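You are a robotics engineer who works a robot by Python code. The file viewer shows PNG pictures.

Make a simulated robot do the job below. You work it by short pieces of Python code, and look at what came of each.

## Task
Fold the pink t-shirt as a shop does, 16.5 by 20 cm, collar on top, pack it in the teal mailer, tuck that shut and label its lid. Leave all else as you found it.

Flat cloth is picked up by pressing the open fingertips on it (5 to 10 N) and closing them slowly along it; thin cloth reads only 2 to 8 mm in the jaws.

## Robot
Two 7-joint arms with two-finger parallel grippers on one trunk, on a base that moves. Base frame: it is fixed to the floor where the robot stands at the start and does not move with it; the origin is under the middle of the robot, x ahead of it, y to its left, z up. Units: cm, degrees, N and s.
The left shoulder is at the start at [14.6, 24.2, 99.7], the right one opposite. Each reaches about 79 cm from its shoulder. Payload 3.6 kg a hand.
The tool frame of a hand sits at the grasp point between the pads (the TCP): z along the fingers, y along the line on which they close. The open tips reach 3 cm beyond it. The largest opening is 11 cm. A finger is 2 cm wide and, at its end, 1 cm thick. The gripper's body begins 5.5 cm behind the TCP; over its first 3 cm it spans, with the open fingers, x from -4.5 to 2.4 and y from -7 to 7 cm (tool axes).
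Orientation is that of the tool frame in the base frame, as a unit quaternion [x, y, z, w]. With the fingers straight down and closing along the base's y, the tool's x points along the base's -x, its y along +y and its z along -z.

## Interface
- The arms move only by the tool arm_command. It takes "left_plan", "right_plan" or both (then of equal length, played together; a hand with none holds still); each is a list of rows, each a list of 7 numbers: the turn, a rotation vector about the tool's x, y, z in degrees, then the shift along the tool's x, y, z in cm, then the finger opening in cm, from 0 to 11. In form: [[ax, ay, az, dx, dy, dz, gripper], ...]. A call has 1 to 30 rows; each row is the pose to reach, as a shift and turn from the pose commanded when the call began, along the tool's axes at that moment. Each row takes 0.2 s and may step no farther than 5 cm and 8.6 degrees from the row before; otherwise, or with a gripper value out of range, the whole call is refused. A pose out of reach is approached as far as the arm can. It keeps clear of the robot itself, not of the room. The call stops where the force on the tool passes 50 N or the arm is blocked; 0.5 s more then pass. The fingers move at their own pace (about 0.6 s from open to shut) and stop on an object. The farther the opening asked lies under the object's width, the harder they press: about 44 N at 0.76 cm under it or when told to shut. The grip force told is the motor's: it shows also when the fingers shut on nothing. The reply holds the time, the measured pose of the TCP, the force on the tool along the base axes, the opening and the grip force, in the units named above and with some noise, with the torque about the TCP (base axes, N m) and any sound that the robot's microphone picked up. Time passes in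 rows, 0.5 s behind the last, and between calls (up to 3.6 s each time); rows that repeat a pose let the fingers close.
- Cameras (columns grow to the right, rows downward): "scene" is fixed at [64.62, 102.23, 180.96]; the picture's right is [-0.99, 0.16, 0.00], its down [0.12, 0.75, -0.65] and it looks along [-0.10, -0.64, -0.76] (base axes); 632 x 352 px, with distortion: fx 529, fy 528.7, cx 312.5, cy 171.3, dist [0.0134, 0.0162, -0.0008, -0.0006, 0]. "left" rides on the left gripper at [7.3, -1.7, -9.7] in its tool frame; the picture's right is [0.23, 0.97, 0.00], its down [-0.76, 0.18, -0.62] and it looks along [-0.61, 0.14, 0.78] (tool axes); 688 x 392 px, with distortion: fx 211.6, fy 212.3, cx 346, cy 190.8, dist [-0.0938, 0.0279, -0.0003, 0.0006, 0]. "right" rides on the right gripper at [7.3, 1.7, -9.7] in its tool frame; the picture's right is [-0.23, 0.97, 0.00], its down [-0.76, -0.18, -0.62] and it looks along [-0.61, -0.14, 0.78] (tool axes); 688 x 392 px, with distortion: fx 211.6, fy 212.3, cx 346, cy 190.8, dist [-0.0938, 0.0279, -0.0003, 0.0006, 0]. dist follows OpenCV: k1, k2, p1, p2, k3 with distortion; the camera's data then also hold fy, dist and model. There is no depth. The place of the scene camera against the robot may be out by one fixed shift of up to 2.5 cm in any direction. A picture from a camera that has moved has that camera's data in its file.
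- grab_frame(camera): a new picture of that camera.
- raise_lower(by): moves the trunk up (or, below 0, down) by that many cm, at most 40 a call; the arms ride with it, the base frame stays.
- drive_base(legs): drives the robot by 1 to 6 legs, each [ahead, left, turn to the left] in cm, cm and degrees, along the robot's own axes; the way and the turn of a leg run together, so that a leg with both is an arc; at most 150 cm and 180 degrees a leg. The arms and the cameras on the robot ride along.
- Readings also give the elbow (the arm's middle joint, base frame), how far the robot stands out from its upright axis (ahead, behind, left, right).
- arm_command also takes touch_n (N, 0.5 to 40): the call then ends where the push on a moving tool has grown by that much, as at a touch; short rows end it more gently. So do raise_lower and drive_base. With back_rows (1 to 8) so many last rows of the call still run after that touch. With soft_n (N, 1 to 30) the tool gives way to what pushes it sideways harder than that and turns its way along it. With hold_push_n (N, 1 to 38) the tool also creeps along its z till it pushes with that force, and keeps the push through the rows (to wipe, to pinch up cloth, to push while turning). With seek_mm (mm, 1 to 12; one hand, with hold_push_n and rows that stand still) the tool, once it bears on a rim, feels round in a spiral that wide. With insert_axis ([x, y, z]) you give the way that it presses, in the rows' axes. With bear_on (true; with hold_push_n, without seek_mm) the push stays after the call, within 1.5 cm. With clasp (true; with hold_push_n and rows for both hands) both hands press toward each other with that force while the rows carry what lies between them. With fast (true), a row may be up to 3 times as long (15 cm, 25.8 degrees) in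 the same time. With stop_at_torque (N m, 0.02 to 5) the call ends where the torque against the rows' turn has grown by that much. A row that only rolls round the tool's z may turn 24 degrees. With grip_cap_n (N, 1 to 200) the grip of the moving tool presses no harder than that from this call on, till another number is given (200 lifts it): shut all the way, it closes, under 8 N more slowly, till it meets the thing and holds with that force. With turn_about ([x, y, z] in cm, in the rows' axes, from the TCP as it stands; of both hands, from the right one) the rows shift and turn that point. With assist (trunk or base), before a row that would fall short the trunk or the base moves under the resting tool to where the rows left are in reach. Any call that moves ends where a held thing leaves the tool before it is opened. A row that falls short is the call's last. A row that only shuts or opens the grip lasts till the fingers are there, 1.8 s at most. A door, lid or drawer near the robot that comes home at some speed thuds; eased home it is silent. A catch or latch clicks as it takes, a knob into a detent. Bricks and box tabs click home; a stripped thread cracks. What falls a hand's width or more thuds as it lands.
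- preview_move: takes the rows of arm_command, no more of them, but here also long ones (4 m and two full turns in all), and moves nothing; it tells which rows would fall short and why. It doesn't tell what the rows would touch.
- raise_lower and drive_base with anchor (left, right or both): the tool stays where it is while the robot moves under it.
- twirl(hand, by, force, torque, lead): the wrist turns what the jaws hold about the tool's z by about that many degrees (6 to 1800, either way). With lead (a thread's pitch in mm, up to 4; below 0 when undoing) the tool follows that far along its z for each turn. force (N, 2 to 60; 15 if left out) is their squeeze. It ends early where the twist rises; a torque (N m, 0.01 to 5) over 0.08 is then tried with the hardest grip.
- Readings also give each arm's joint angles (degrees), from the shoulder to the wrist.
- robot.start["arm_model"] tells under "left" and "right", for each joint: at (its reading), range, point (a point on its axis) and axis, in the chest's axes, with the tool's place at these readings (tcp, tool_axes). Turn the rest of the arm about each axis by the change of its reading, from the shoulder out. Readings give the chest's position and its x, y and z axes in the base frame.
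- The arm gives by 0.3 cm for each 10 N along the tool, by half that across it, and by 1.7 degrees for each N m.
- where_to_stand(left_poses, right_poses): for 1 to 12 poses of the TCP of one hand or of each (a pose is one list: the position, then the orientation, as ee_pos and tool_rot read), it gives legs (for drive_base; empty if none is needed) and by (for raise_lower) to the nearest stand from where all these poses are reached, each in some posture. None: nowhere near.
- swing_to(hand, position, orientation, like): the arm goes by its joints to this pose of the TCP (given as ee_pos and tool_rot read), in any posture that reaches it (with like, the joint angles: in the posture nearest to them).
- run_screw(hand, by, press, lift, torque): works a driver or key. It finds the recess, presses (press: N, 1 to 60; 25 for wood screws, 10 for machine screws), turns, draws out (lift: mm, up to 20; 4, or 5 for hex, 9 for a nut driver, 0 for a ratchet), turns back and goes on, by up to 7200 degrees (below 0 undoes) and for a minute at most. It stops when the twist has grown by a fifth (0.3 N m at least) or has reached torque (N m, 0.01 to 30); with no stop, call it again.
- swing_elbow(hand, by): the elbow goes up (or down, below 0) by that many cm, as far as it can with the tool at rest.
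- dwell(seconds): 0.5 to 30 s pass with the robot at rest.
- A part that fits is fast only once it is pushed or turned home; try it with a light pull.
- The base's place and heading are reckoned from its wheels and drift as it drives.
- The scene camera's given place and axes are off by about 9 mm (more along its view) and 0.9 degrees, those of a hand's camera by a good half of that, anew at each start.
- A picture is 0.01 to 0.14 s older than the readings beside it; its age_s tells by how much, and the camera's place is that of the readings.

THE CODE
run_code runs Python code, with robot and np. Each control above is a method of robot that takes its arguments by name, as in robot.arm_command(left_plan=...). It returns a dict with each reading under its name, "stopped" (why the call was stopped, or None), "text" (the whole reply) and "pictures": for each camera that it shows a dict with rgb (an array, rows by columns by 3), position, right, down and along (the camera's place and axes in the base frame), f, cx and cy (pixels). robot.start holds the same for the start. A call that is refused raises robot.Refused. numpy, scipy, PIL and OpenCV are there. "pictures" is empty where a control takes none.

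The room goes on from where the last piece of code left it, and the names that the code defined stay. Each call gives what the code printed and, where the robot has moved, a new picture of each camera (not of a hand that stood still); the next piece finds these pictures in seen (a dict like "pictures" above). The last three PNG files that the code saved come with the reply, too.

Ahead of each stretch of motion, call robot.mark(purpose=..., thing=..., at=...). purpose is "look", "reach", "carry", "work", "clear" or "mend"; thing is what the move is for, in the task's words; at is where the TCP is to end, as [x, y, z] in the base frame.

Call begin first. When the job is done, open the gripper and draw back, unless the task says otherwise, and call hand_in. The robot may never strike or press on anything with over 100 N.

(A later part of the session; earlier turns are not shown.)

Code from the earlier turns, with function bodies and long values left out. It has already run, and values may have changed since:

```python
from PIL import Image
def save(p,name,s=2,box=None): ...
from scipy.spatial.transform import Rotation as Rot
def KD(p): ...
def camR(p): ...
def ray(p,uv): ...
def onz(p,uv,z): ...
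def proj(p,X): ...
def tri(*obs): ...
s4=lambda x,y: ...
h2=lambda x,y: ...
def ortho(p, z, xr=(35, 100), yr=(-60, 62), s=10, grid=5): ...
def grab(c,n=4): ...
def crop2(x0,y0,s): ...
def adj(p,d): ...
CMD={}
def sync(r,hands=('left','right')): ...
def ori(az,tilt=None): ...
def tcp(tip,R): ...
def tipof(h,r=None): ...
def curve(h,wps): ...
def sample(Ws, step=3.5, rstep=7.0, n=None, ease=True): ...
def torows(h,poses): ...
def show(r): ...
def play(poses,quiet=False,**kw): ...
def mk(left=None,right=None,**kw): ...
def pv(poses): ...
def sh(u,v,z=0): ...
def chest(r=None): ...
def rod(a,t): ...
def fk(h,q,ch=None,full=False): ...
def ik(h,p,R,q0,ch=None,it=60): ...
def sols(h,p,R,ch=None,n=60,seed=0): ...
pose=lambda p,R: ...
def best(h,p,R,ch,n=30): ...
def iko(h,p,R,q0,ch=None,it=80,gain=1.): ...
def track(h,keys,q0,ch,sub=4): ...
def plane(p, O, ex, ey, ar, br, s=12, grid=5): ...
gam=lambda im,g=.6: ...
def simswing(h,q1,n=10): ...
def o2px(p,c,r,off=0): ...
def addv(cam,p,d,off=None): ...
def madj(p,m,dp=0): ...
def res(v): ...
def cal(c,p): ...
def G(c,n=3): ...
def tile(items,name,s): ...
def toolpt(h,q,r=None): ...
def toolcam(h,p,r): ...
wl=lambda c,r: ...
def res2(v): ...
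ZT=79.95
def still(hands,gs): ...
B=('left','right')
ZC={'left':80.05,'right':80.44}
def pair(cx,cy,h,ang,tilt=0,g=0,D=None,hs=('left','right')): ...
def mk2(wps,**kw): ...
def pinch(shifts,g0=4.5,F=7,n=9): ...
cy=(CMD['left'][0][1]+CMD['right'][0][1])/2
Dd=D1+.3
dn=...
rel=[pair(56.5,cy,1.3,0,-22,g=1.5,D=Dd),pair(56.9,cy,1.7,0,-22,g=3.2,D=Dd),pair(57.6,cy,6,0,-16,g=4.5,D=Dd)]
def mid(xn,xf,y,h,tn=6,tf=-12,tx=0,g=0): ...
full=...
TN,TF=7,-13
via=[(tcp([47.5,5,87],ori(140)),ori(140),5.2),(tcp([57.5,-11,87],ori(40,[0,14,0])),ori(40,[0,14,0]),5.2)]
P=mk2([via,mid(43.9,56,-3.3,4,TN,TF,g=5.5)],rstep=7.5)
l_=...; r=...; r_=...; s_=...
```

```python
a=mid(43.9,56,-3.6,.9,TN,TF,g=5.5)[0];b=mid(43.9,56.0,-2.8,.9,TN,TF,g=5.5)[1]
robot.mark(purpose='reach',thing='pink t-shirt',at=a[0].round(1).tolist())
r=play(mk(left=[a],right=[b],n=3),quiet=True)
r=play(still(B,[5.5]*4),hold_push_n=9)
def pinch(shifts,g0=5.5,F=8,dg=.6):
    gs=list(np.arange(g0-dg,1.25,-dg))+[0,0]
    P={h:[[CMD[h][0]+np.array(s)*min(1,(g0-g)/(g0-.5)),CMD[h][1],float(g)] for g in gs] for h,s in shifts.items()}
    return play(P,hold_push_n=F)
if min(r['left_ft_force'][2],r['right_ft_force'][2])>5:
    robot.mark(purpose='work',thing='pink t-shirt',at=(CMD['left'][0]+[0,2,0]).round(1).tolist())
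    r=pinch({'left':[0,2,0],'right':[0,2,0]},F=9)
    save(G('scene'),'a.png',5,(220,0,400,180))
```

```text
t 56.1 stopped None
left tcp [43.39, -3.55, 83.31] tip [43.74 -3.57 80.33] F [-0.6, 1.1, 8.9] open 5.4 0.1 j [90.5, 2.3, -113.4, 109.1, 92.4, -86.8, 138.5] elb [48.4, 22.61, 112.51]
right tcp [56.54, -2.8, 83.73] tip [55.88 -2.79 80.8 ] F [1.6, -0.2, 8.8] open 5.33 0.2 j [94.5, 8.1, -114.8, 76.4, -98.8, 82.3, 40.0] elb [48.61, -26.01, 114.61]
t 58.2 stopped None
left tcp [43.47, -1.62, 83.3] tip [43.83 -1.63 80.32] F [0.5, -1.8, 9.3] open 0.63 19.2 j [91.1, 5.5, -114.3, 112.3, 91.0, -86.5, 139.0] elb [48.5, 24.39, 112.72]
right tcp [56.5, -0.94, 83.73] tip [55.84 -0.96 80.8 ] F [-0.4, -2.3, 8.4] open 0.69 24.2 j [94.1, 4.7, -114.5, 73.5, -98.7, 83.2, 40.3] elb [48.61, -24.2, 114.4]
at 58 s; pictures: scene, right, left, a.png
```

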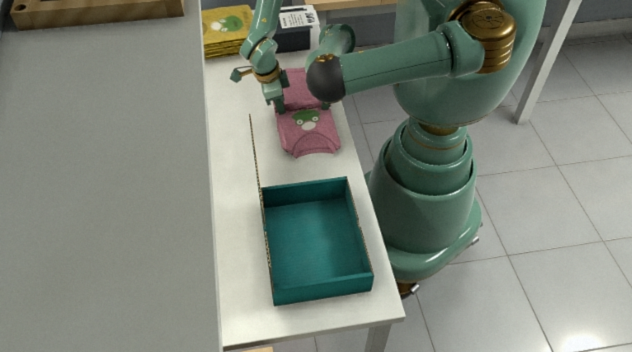

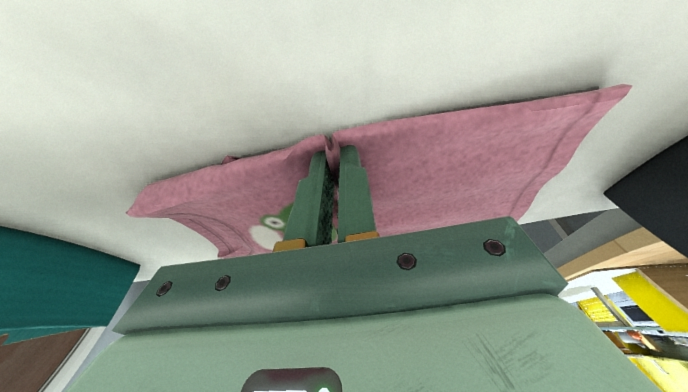

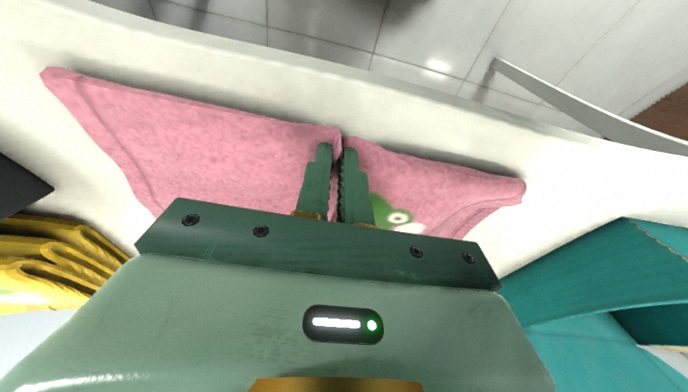

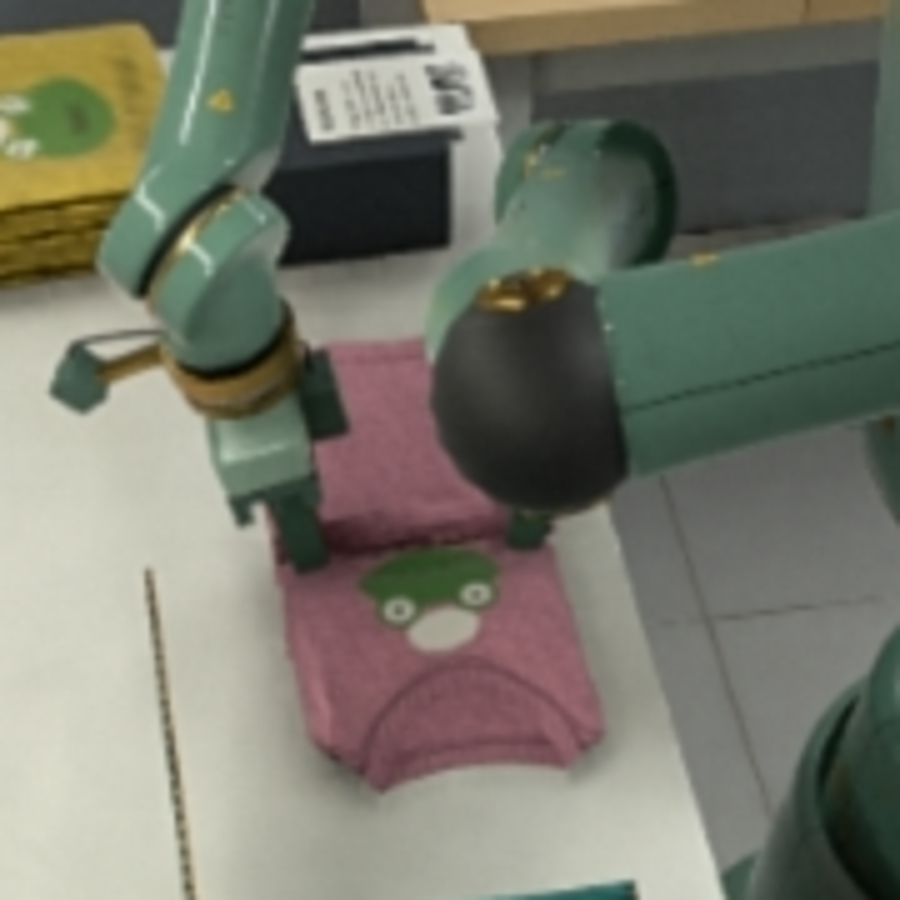

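```python
def mid2(dx,y,h,tx=0,g=0,sp=0):
    return [mid(43.8+dx-sp/2,0,y-.35,h,TN,TF,tx,g)[0],mid(0,55.9+dx+sp/2,y+.35,h,TN,TF,tx,g)[1]]
up=[mid2(0,-.5,3,sp=.1),mid2(0,4,9,sp=.3),mid2(.3,9.5,14.5,sp=.3),mid2(1,14,18,sp=.3)]
P=mk2(up,step=2.0);r=pv(P)
if 'short' not in r['text']:
    robot.mark(purpose='work',thing='pink t-shirt',at=P['left'][-1][0].round(1).tolist())
    r=play(P)
    s_,l_,r_=G('scene',5),G('left'),G('right')
    save(gam(s_['rgb']),'a.png',7,(240,50,380,190));save(gam(l_['rgb'],.8),'b.png',5,(240,40,460,230));save(gam(r_['rgb'],.7),'c.png',5,(220,40,440,230))
```

```text
14 rows: every row is in reach
t 65.1 stopped None
left tcp [44.38, 13.74, 100.79] tip [44.74 13.75 97.81] F [2.3, 0.0, -0.3] open 0.63 18.5 j [117.7, 40.1, -105.6, 138.9, 118.2, -93.3, 125.4] elb [42.09, 42.01, 125.68]
right tcp [57.71, 14.35, 101.06] tip [57.01 14.37 98.14] F [-1.9, -0.1, -0.6] open 0.69 24.3 j [100.6, -23.6, -90.1, 36.1, -117.5, 120.3, 19.2] elb [44.9, -9.09, 119.01]
at 65 s; pictures: scene, right, left, a.png, b.png, c.png
```

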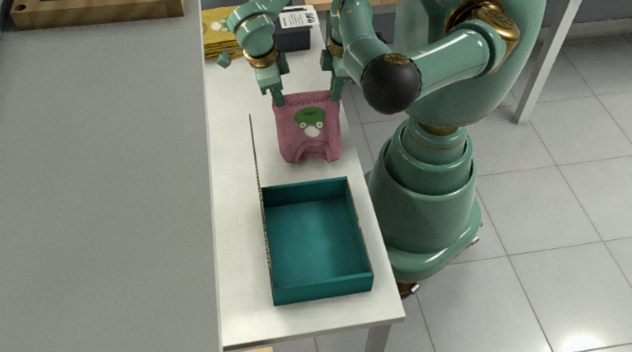

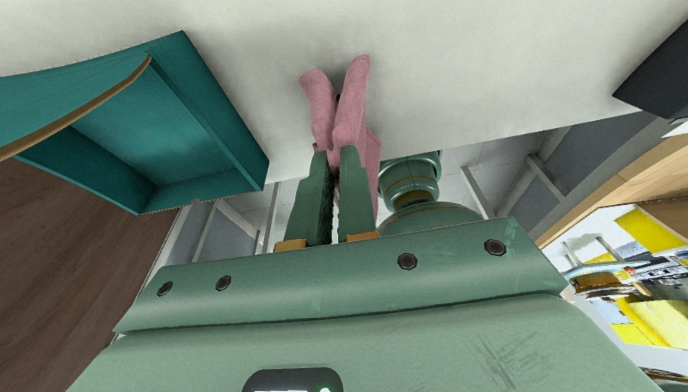

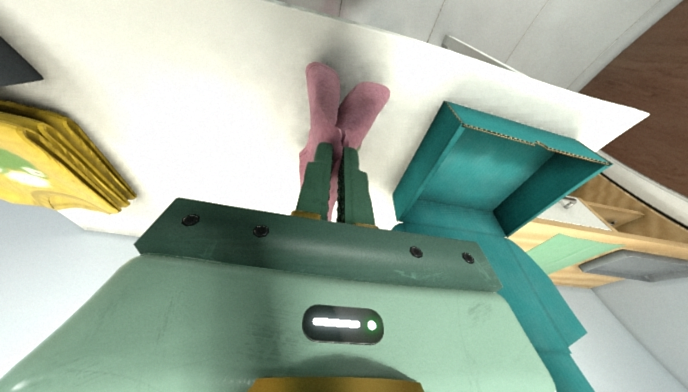

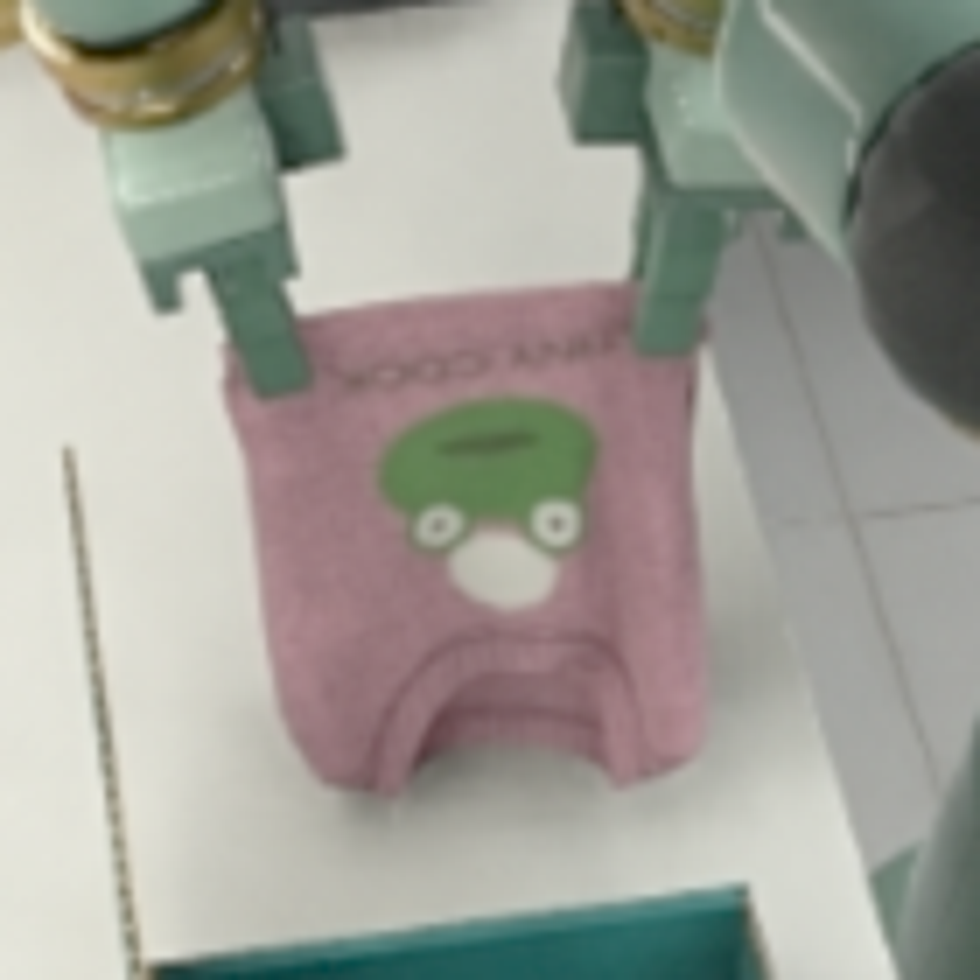

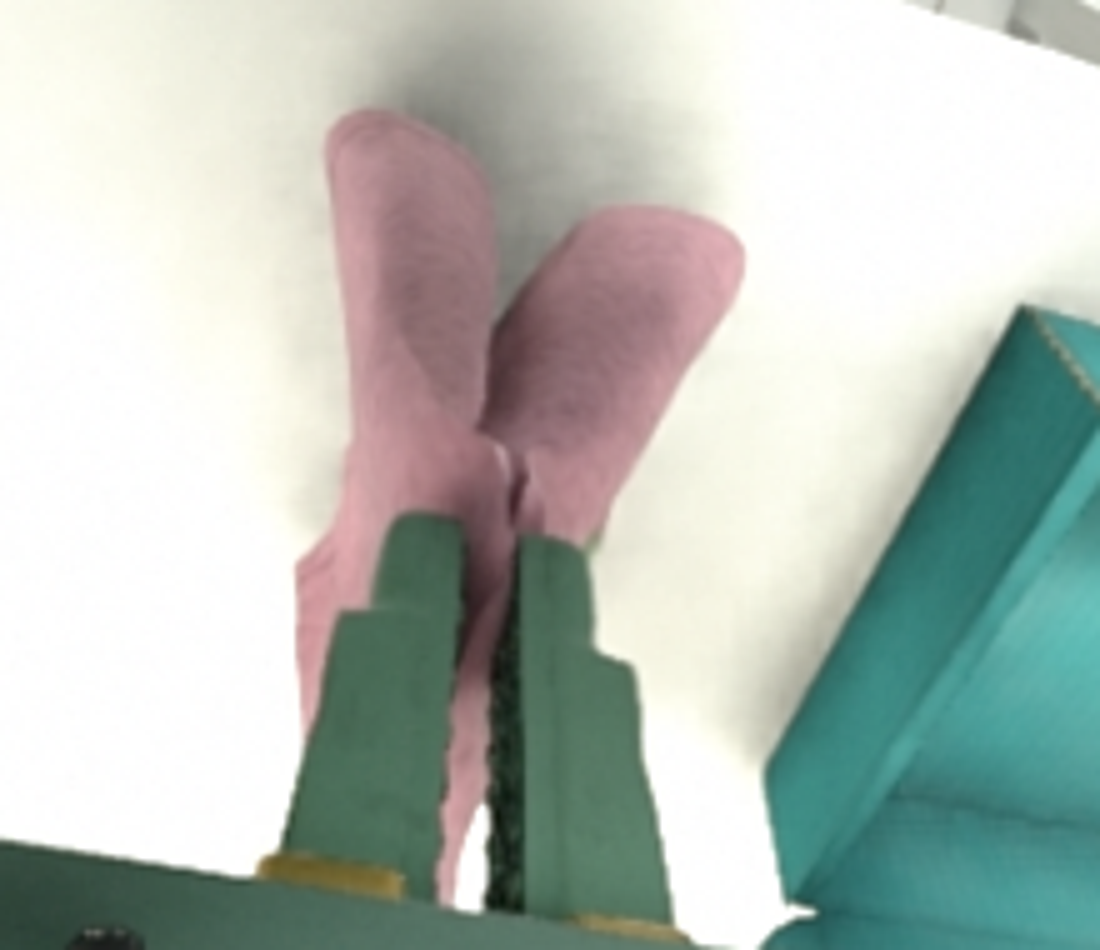

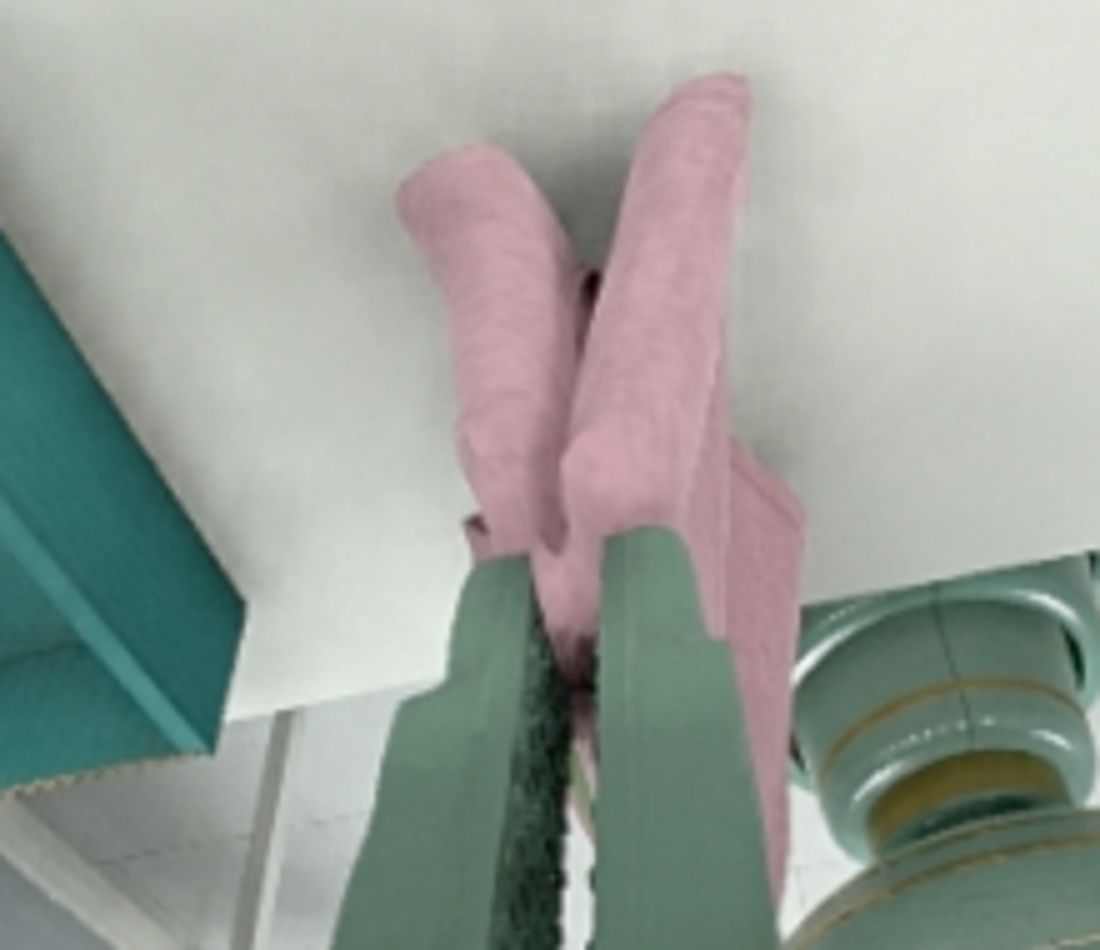

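```python
for TX in(30,22,14):
    dn=[mid2(1,10,15.9,TX*.25,sp=.15),mid2(1.3,3,13.8,TX*.6,sp=.15),mid2(1.7,-3.5,9.3,TX*.85,sp=.15),mid2(2,-7.8,4.2,TX,sp=.15),mid2(2,-9.3,1.9,TX,sp=.15)]
    P=mk2(dn,step=2.0);r=pv(P)
    if 'short' not in r['text']: break
if 'short' not in r['text']:
    robot.mark(purpose='work',thing='pink t-shirt',at=P['left'][-1][0].round(1).tolist())
    r=play(P)
    s_,l_,r_=G('scene',5),G('left'),G('right')
    save(gam(s_['rgb']),'a.png',7,(240,50,380,190))
```

```text
18 rows: left hand would fall short: row 17, 18 (row 17: joint 2, 6 at its end (1 is at the shoulder); short by 0.5 cm and 0.0 degrees; no clear posture reaches the last pose from here; it does with the base -7.1 cm ahead and -7.1 to the left; it does with the tool turned by [-15.0, 1.0, -2.0] degrees about the base axes; with assist the robot looks for a place from which the rows are in reach)
18 rows: every row is in reach
t 70.4 stopped None
left tcp [45.27, -10.71, 84.4] tip [45.65 -9.59 81.64] F [0.2, 0.3, 0.6] open 0.63 19.0 j [87.3, -23.0, -111.6, 73.5, 118.9, -114.8, 136.3] elb [44.5, 9.39, 111.59]
right tcp [58.66, -9.98, 84.64] tip [57.98 -8.87 81.94] F [0.0, 0.2, -0.2] open 0.67 24.2 j [71.5, 30.4, -78.5, 83.0, -115.0, 91.4, 17.6] elb [43.0, -37.62, 105.7]
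at 70 s; pictures: scene, right, left, a.png
```

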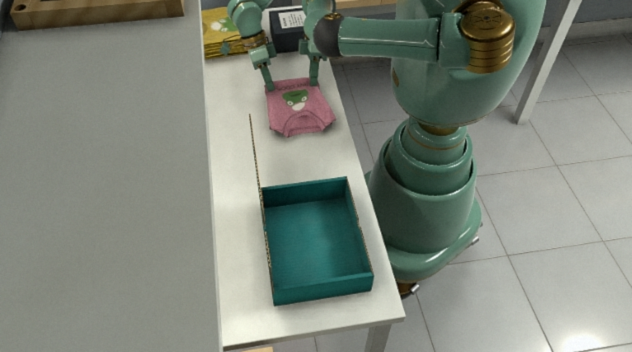

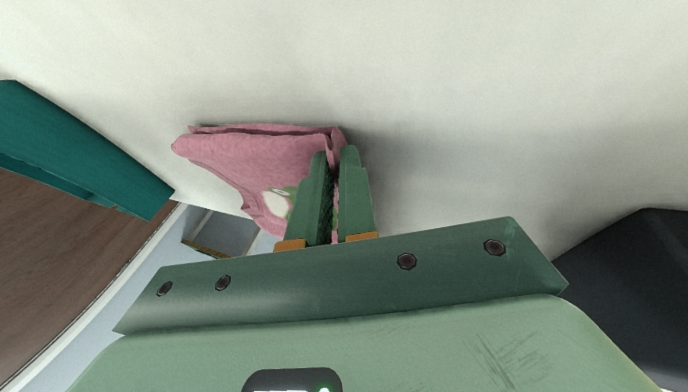

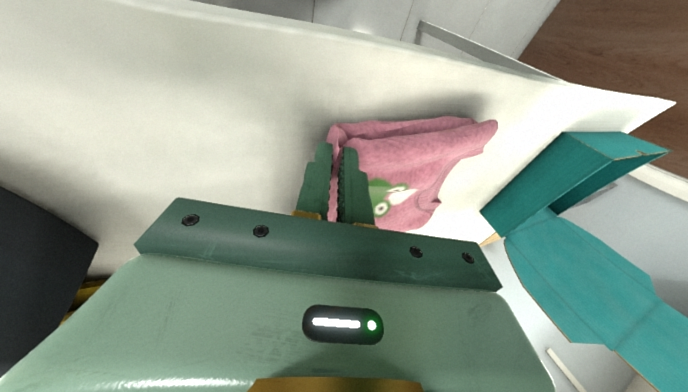

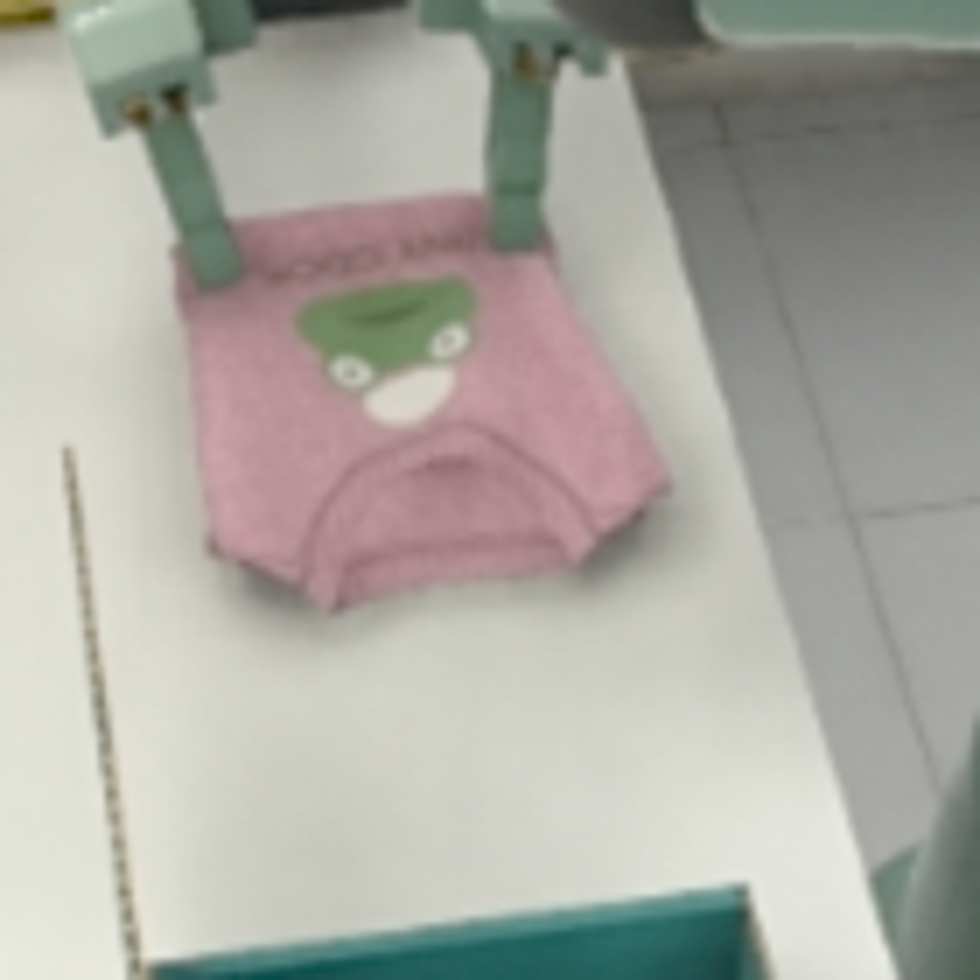

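```python
save(gam(l_['rgb'],.8),'b.png',6,(310,95,510,245));save(gam(r_['rgb'],.7),'c.png',6,(160,105,370,245))
c7=crop2(240,50,7)
print('near shoulder',tri((s_,c7(668,487)),(l_,(497,123))))
print('far shoulder',tri((s_,c7(207,535)),(r_,(172,146))))
for z in(81,82,83): print(z,[onz(s_,c7(*u),z).round(1).tolist() for u in((333,610),(583,568),(460,585))])
Image.fromarray(ortho(s_,82,(38,66),(-18,16),26,2)).save('a.png')
```

```text
near shoulder (array([42.19,  5.55, 82.11]), [0.04, 0.04])
far shoulder (array([59.5 ,  6.29, 83.09]), [0.11, 0.11])
81 [[55.3, 8.8, 81.0], [45.9, 8.1, 81.0], [50.5, 8.3, 81.0]]
82 [[55.4, 9.8, 82.0], [46.1, 9.1, 82.0], [50.7, 9.2, 82.0]]
83 [[55.5, 10.7, 83.0], [46.3, 10.0, 83.0], [50.8, 10.2, 83.0]]
at 70 s; pictures: b.png, c.png, a.png
```

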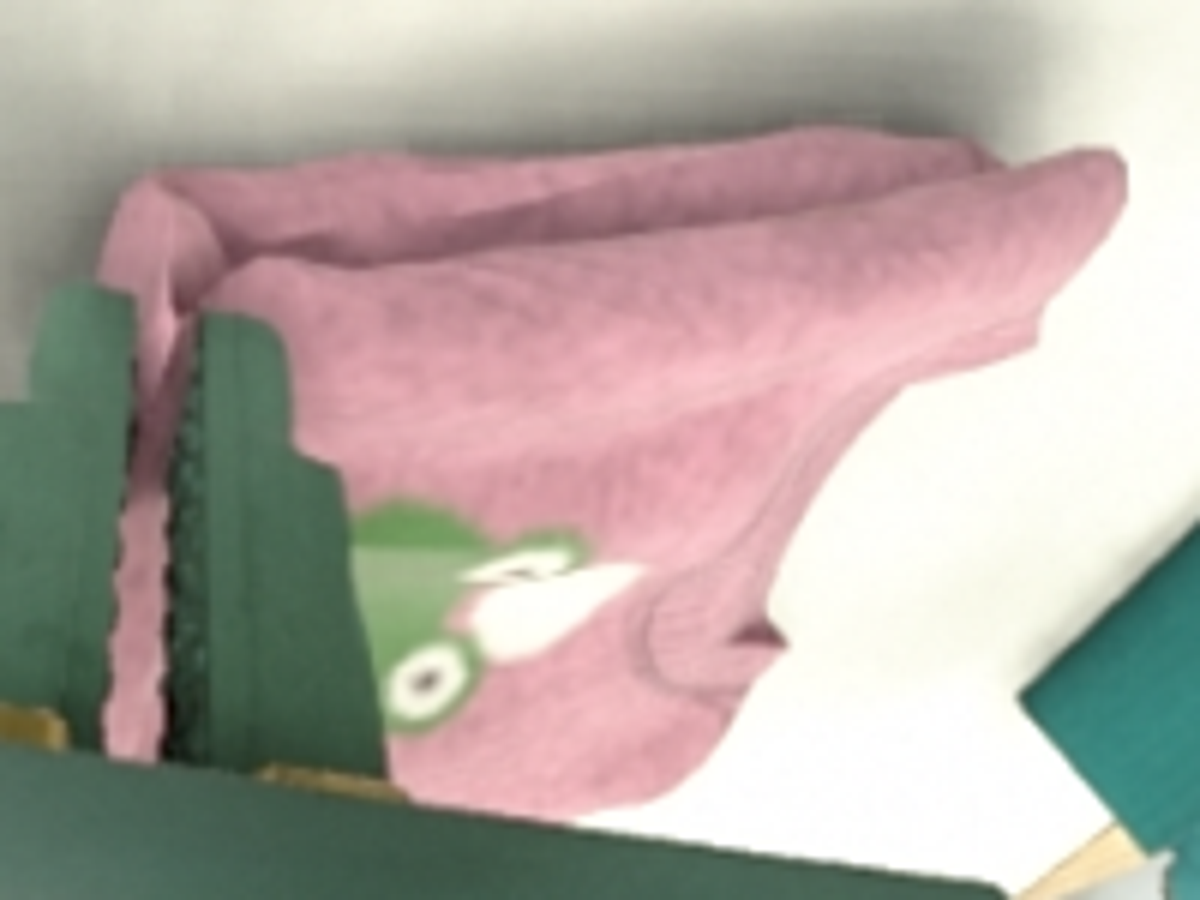

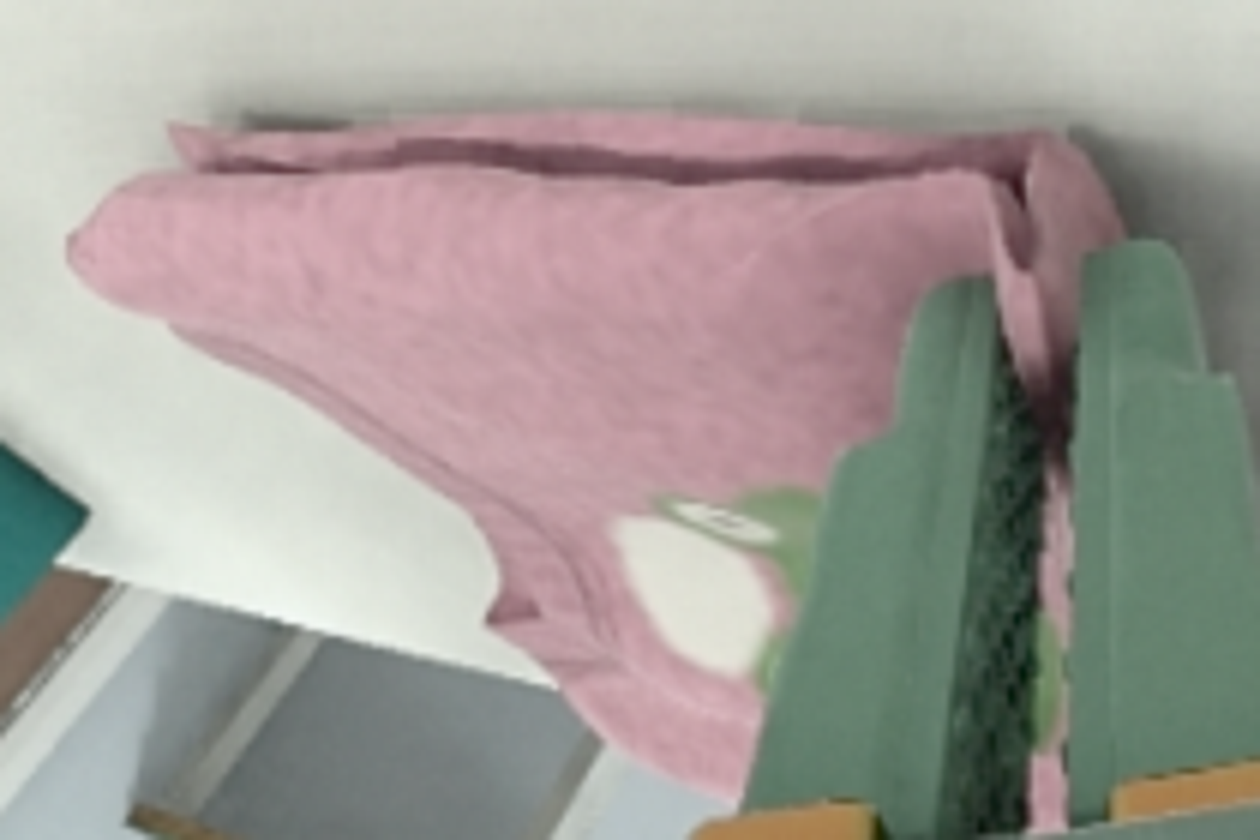

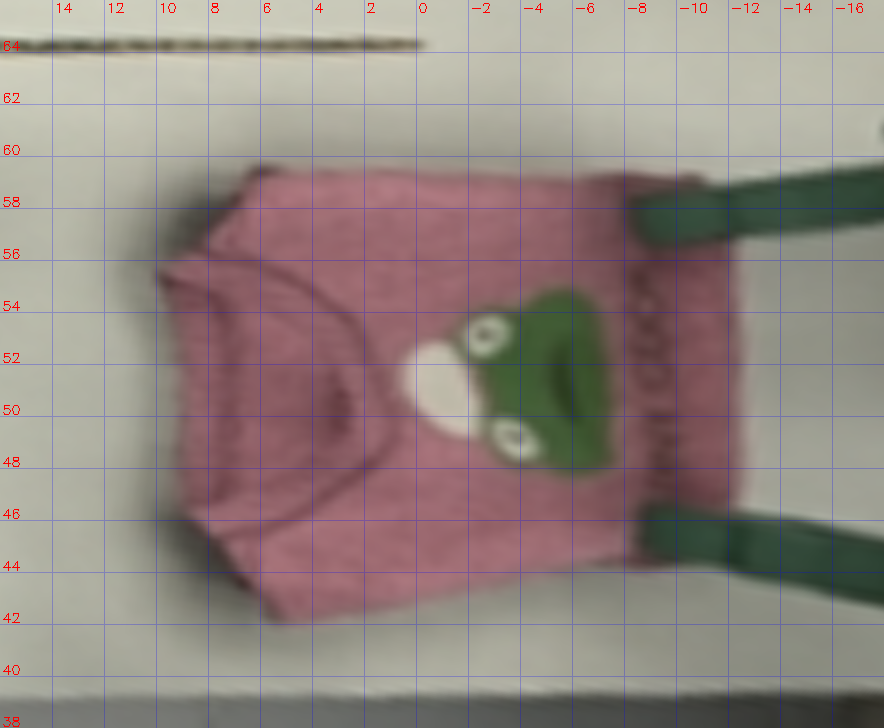

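```python
pr,Rr_,_=CMD['right'];zr=Rr_.as_matrix()[:,2]
RpR=ori(30,[0,8,0])
PR=mk(right=[(pr-.2*zr,Rr_,1.8),(pr-1*zr,Rr_,3.2),(pr-5*zr+[0,-1,0],Rr_,4),(np.array([59,-22,97.]),RpR,4)],step=3)
pl,Rl_,_=CMD['left']
Rg=Rot.from_rotvec([np.radians(20),0,0])*ori(180,[0,-2,0])
tip0=tipof('left')
PL=mk(left=[(tcp(tip0+[0,.1,.2],Rl_),Rl_,2.4),(tcp(tip0+[3,.2,.6],Rg),Rg,2.6),(tcp([51.6,-9.3,tip0[2]+.2],Rg),Rg,2.6)],step=1.5)
r=pv(PR);r=pv(PL)
robot.mark(purpose='clear',thing='pink t-shirt',at=[59,-22,97])
r=play(PR)
r=pv(PL)
save(G('scene'),'a.png',7,(240,50,380,190))
```

```text
10 rows: every row is in reach
7 rows: every row is in reach
t 73.1 stopped None
left tcp [45.28, -10.69, 84.38] tip [45.66 -9.57 81.62] F [0.2, 0.2, 0.8] open 0.63 19.3 j [87.4, -22.9, -111.7, 73.6, 118.9, -114.7, 136.3] elb [44.49, 9.39, 111.72]
right tcp [59.04, -21.96, 96.55] tip [ 58.61 -21.94  93.58] F [0.1, 0.1, -0.3] open 4.09 0.1 j [96.7, 43.0, -92.2, 96.4, -121.1, 111.4, -12.9] elb [42.19, -43.42, 117.2]
7 rows: left hand would fall short: row 7 (row 7: the arm would meet the other arm; short by 0.7 cm and 0.0 degrees; the last pose is in reach with the trunk moved by -5.0 cm; with assist the robot looks for a place from which the rows are in reach)
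at 73 s; pictures: scene, right, a.png
```

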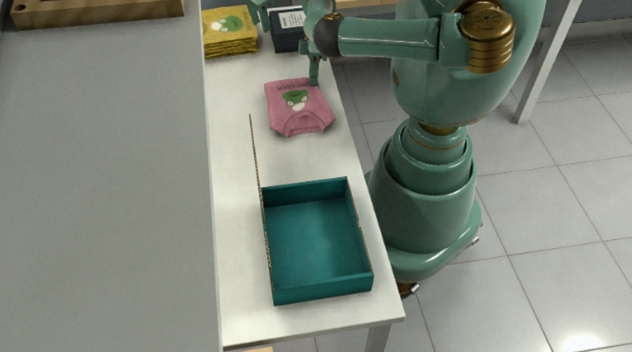

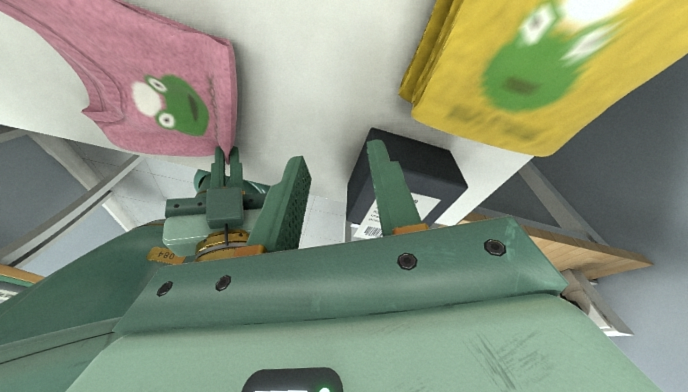

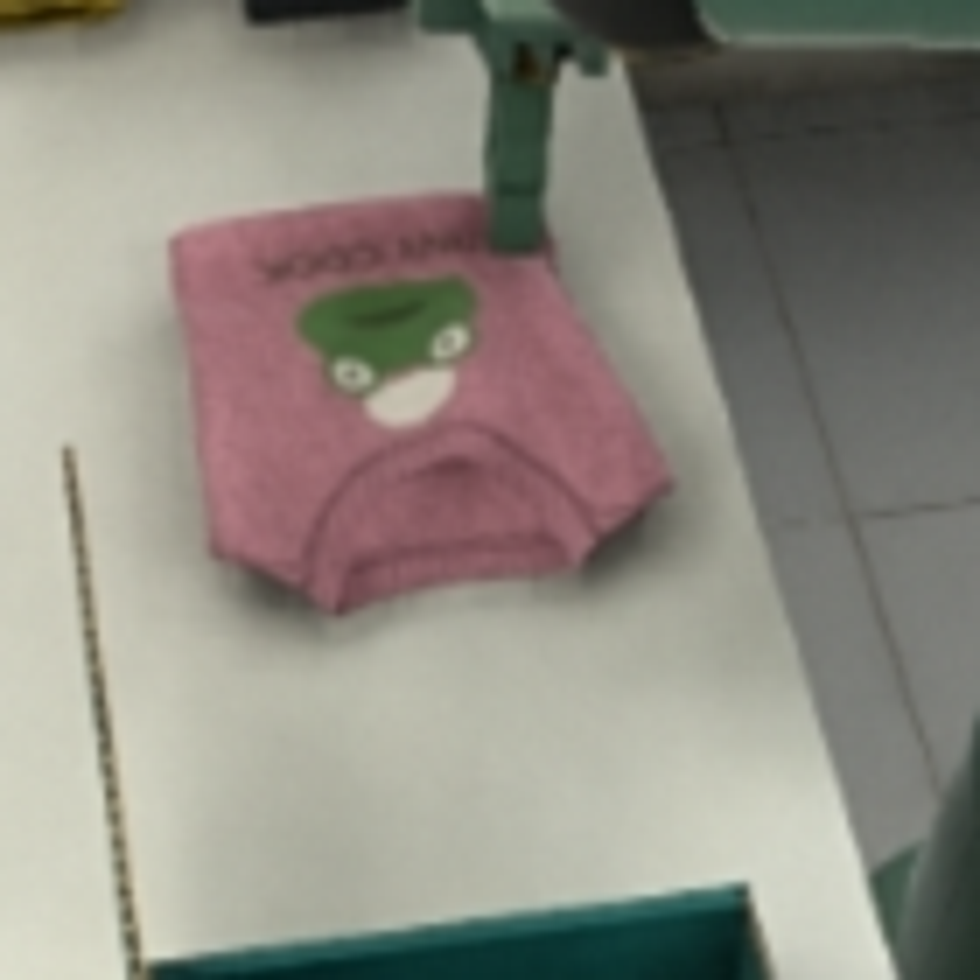

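```python
RpR2=ori(60)
wl_=[(tcp(tip0+[0,.1,.2],Rl_),Rl_,2.4),(tcp(tip0+[3,.2,.6],Rg),Rg,2.6),(tcp([51.6,-9.3,tip0[2]+.2],Rg),Rg,2.6)]
p0=CMD['right'][0];p1=np.array([53,-29,101.])
wr_=[(p0+(p1-p0)*.4,ori(42,[0,5,0]),4),(p0+(p1-p0)*.8,ori(54,[0,2,0]),4),(p1,RpR2,4)]
P=mk(left=wl_,right=wr_,step=2.2);r=pv(P)
if 'short' not in r['text']:
    robot.mark(purpose='reach',thing='folded pink t-shirt',at=wl_[-1][0].round(1).tolist())
    r=play(P)
    s_,l_,r_=G('scene',5),G('left'),G('right')
    save(s_,'a.png',7,(240,50,380,190));save(gam(l_['rgb'],.8),'b.png',5,(280,75,510,235))
```

```text
8 rows: every row is in reach
t 75.4 stopped None
left tcp [51.39, -10.29, 84.27] tip [51.49 -9.25 81.46] F [0.1, 0.4, 0.3] open 2.39 0.4 j [84.9, -21.4, -107.0, 59.1, 118.4, -114.4, 121.0] elb [44.58, 10.08, 110.61]
right tcp [53.07, -29.0, 100.58] tip [ 53.05 -28.99  97.58] F [0.2, 0.0, -0.1] open 4.09 0.1 j [104.6, 63.2, -94.2, 117.8, -121.8, 109.2, -40.8] elb [34.09, -50.81, 119.58]
at 75 s; pictures: scene, right, left, a.png, b.png
```

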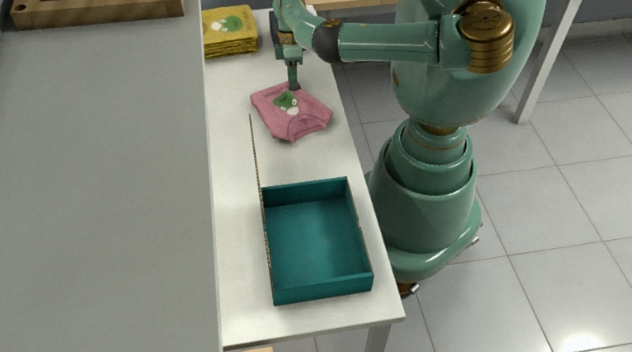

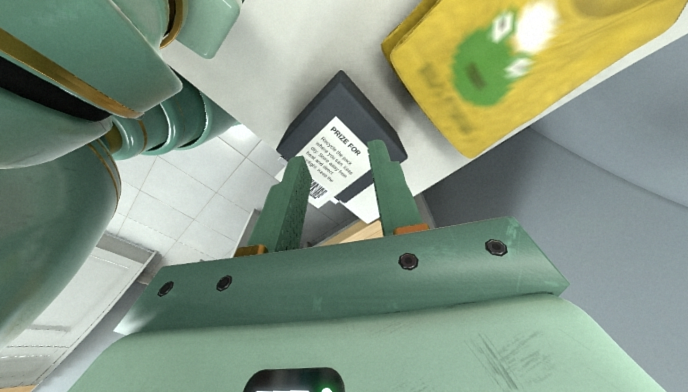

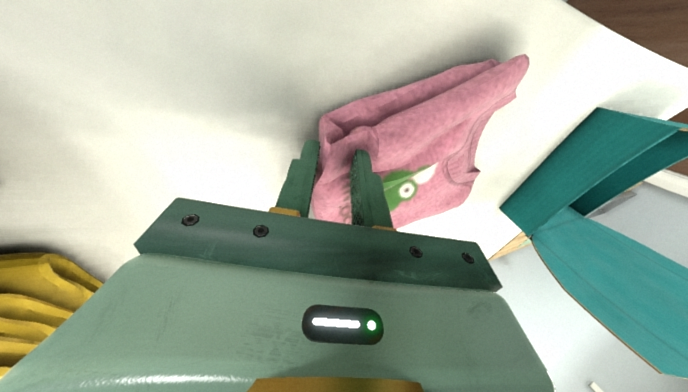

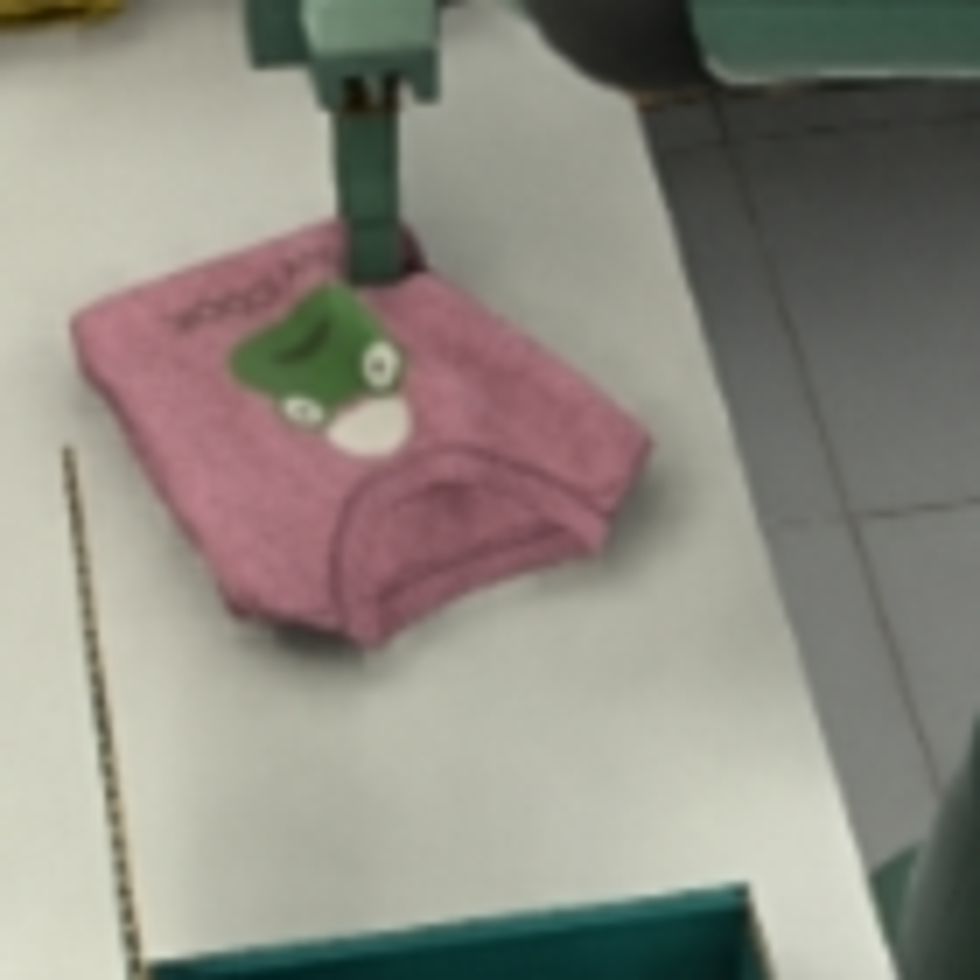

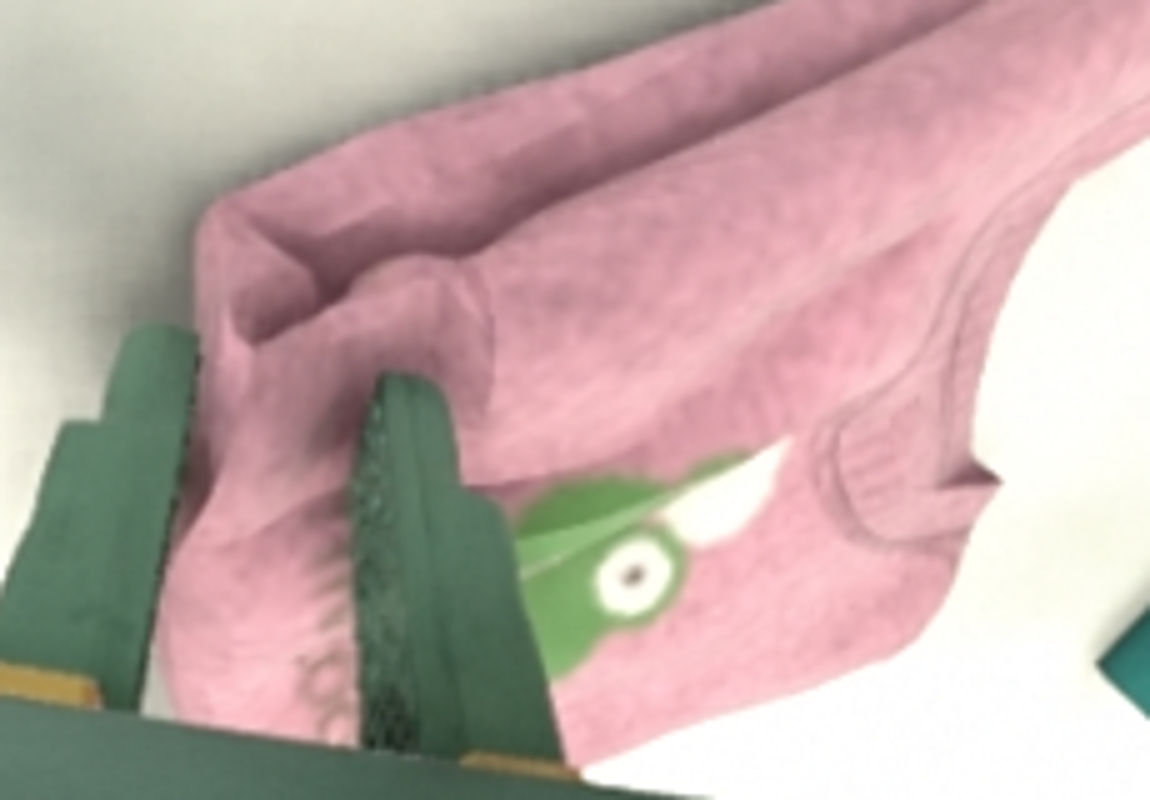

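```python
for u in((72,322),(335,218),(420,245),(652,440),(232,612),(378,648),(597,552)): print(u,onz(s_,c7(*u),83).round(1),onz(s_,c7(*u),84).round(1))
pl,Rl_,_=CMD['left'];zl=Rl_.as_matrix()[:,2]
ang=17.
Rg2=Rot.from_rotvec([0,0,np.radians(ang)])*Rot.from_rotvec([np.radians(10),0,0])*ori(180)
P=mk(left=[(pl-.5*zl,Rl_,4.4),(pl-4.5*zl,Rl_,5),(tcp([56.3,-7.6,87],Rg2),Rg2,5)],step=2.5);r=pv(P)
if 'short' not in r['text']:
    robot.mark(purpose='mend',thing='folded pink t-shirt',at=P['left'][-1][0].round(1).tolist())
    r=play(P)
    s_,l_=G('scene',5),G('left')
    save(s_,'a.png',7,(240,50,380,190));save(gam(l_['rgb'],.8),'b.png',5,(280,45,520,235))
    Image.fromarray(np.hstack([ortho(s_,83,(38,68),(-16,16),21,2),ortho(l_,83,(38,68),(-16,16),21,2)])).save('c.png')
```

```text
(72, 322) [63.5 -6.  83. ] [63.5 -4.9 84. ]
(335, 218) [ 52.7 -10.5  83. ] [52.8 -9.4 84. ]
(420, 245) [49.6 -8.4 83. ] [49.7 -7.3 84. ]
(652, 440) [42.6  3.9 83. ] [42.8  4.9 84. ]
(232, 612) [59.1 10.3 83. ] [59.2 11.2 84. ]
(378, 648) [54.2 12.8 83. ] [54.3 13.8 84. ]
(597, 552) [45.6  9.3 83. ] [45.8 10.3 84. ]
8 rows: every row is in reach
t 77.4 stopped None
left tcp [56.39, -8.05, 89.63] tip [56.24 -7.55 86.68] F [0.2, 0.4, -0.5] open 4.89 0.0 j [91.2, -10.7, -99.4, 63.7, 122.3, -109.0, 127.2] elb [47.39, 15.4, 113.69]
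right tcp [53.08, -29.01, 100.57] tip [ 53.06 -29.    97.57] F [0.1, 0.0, 0.0] open 4.09 0.1 j [104.6, 63.2, -94.2, 117.8, -121.8, 109.2, -40.8] elb [34.09, -50.81, 119.58]
at 77 s; pictures: scene, left, a.png, b.png, c.png
```

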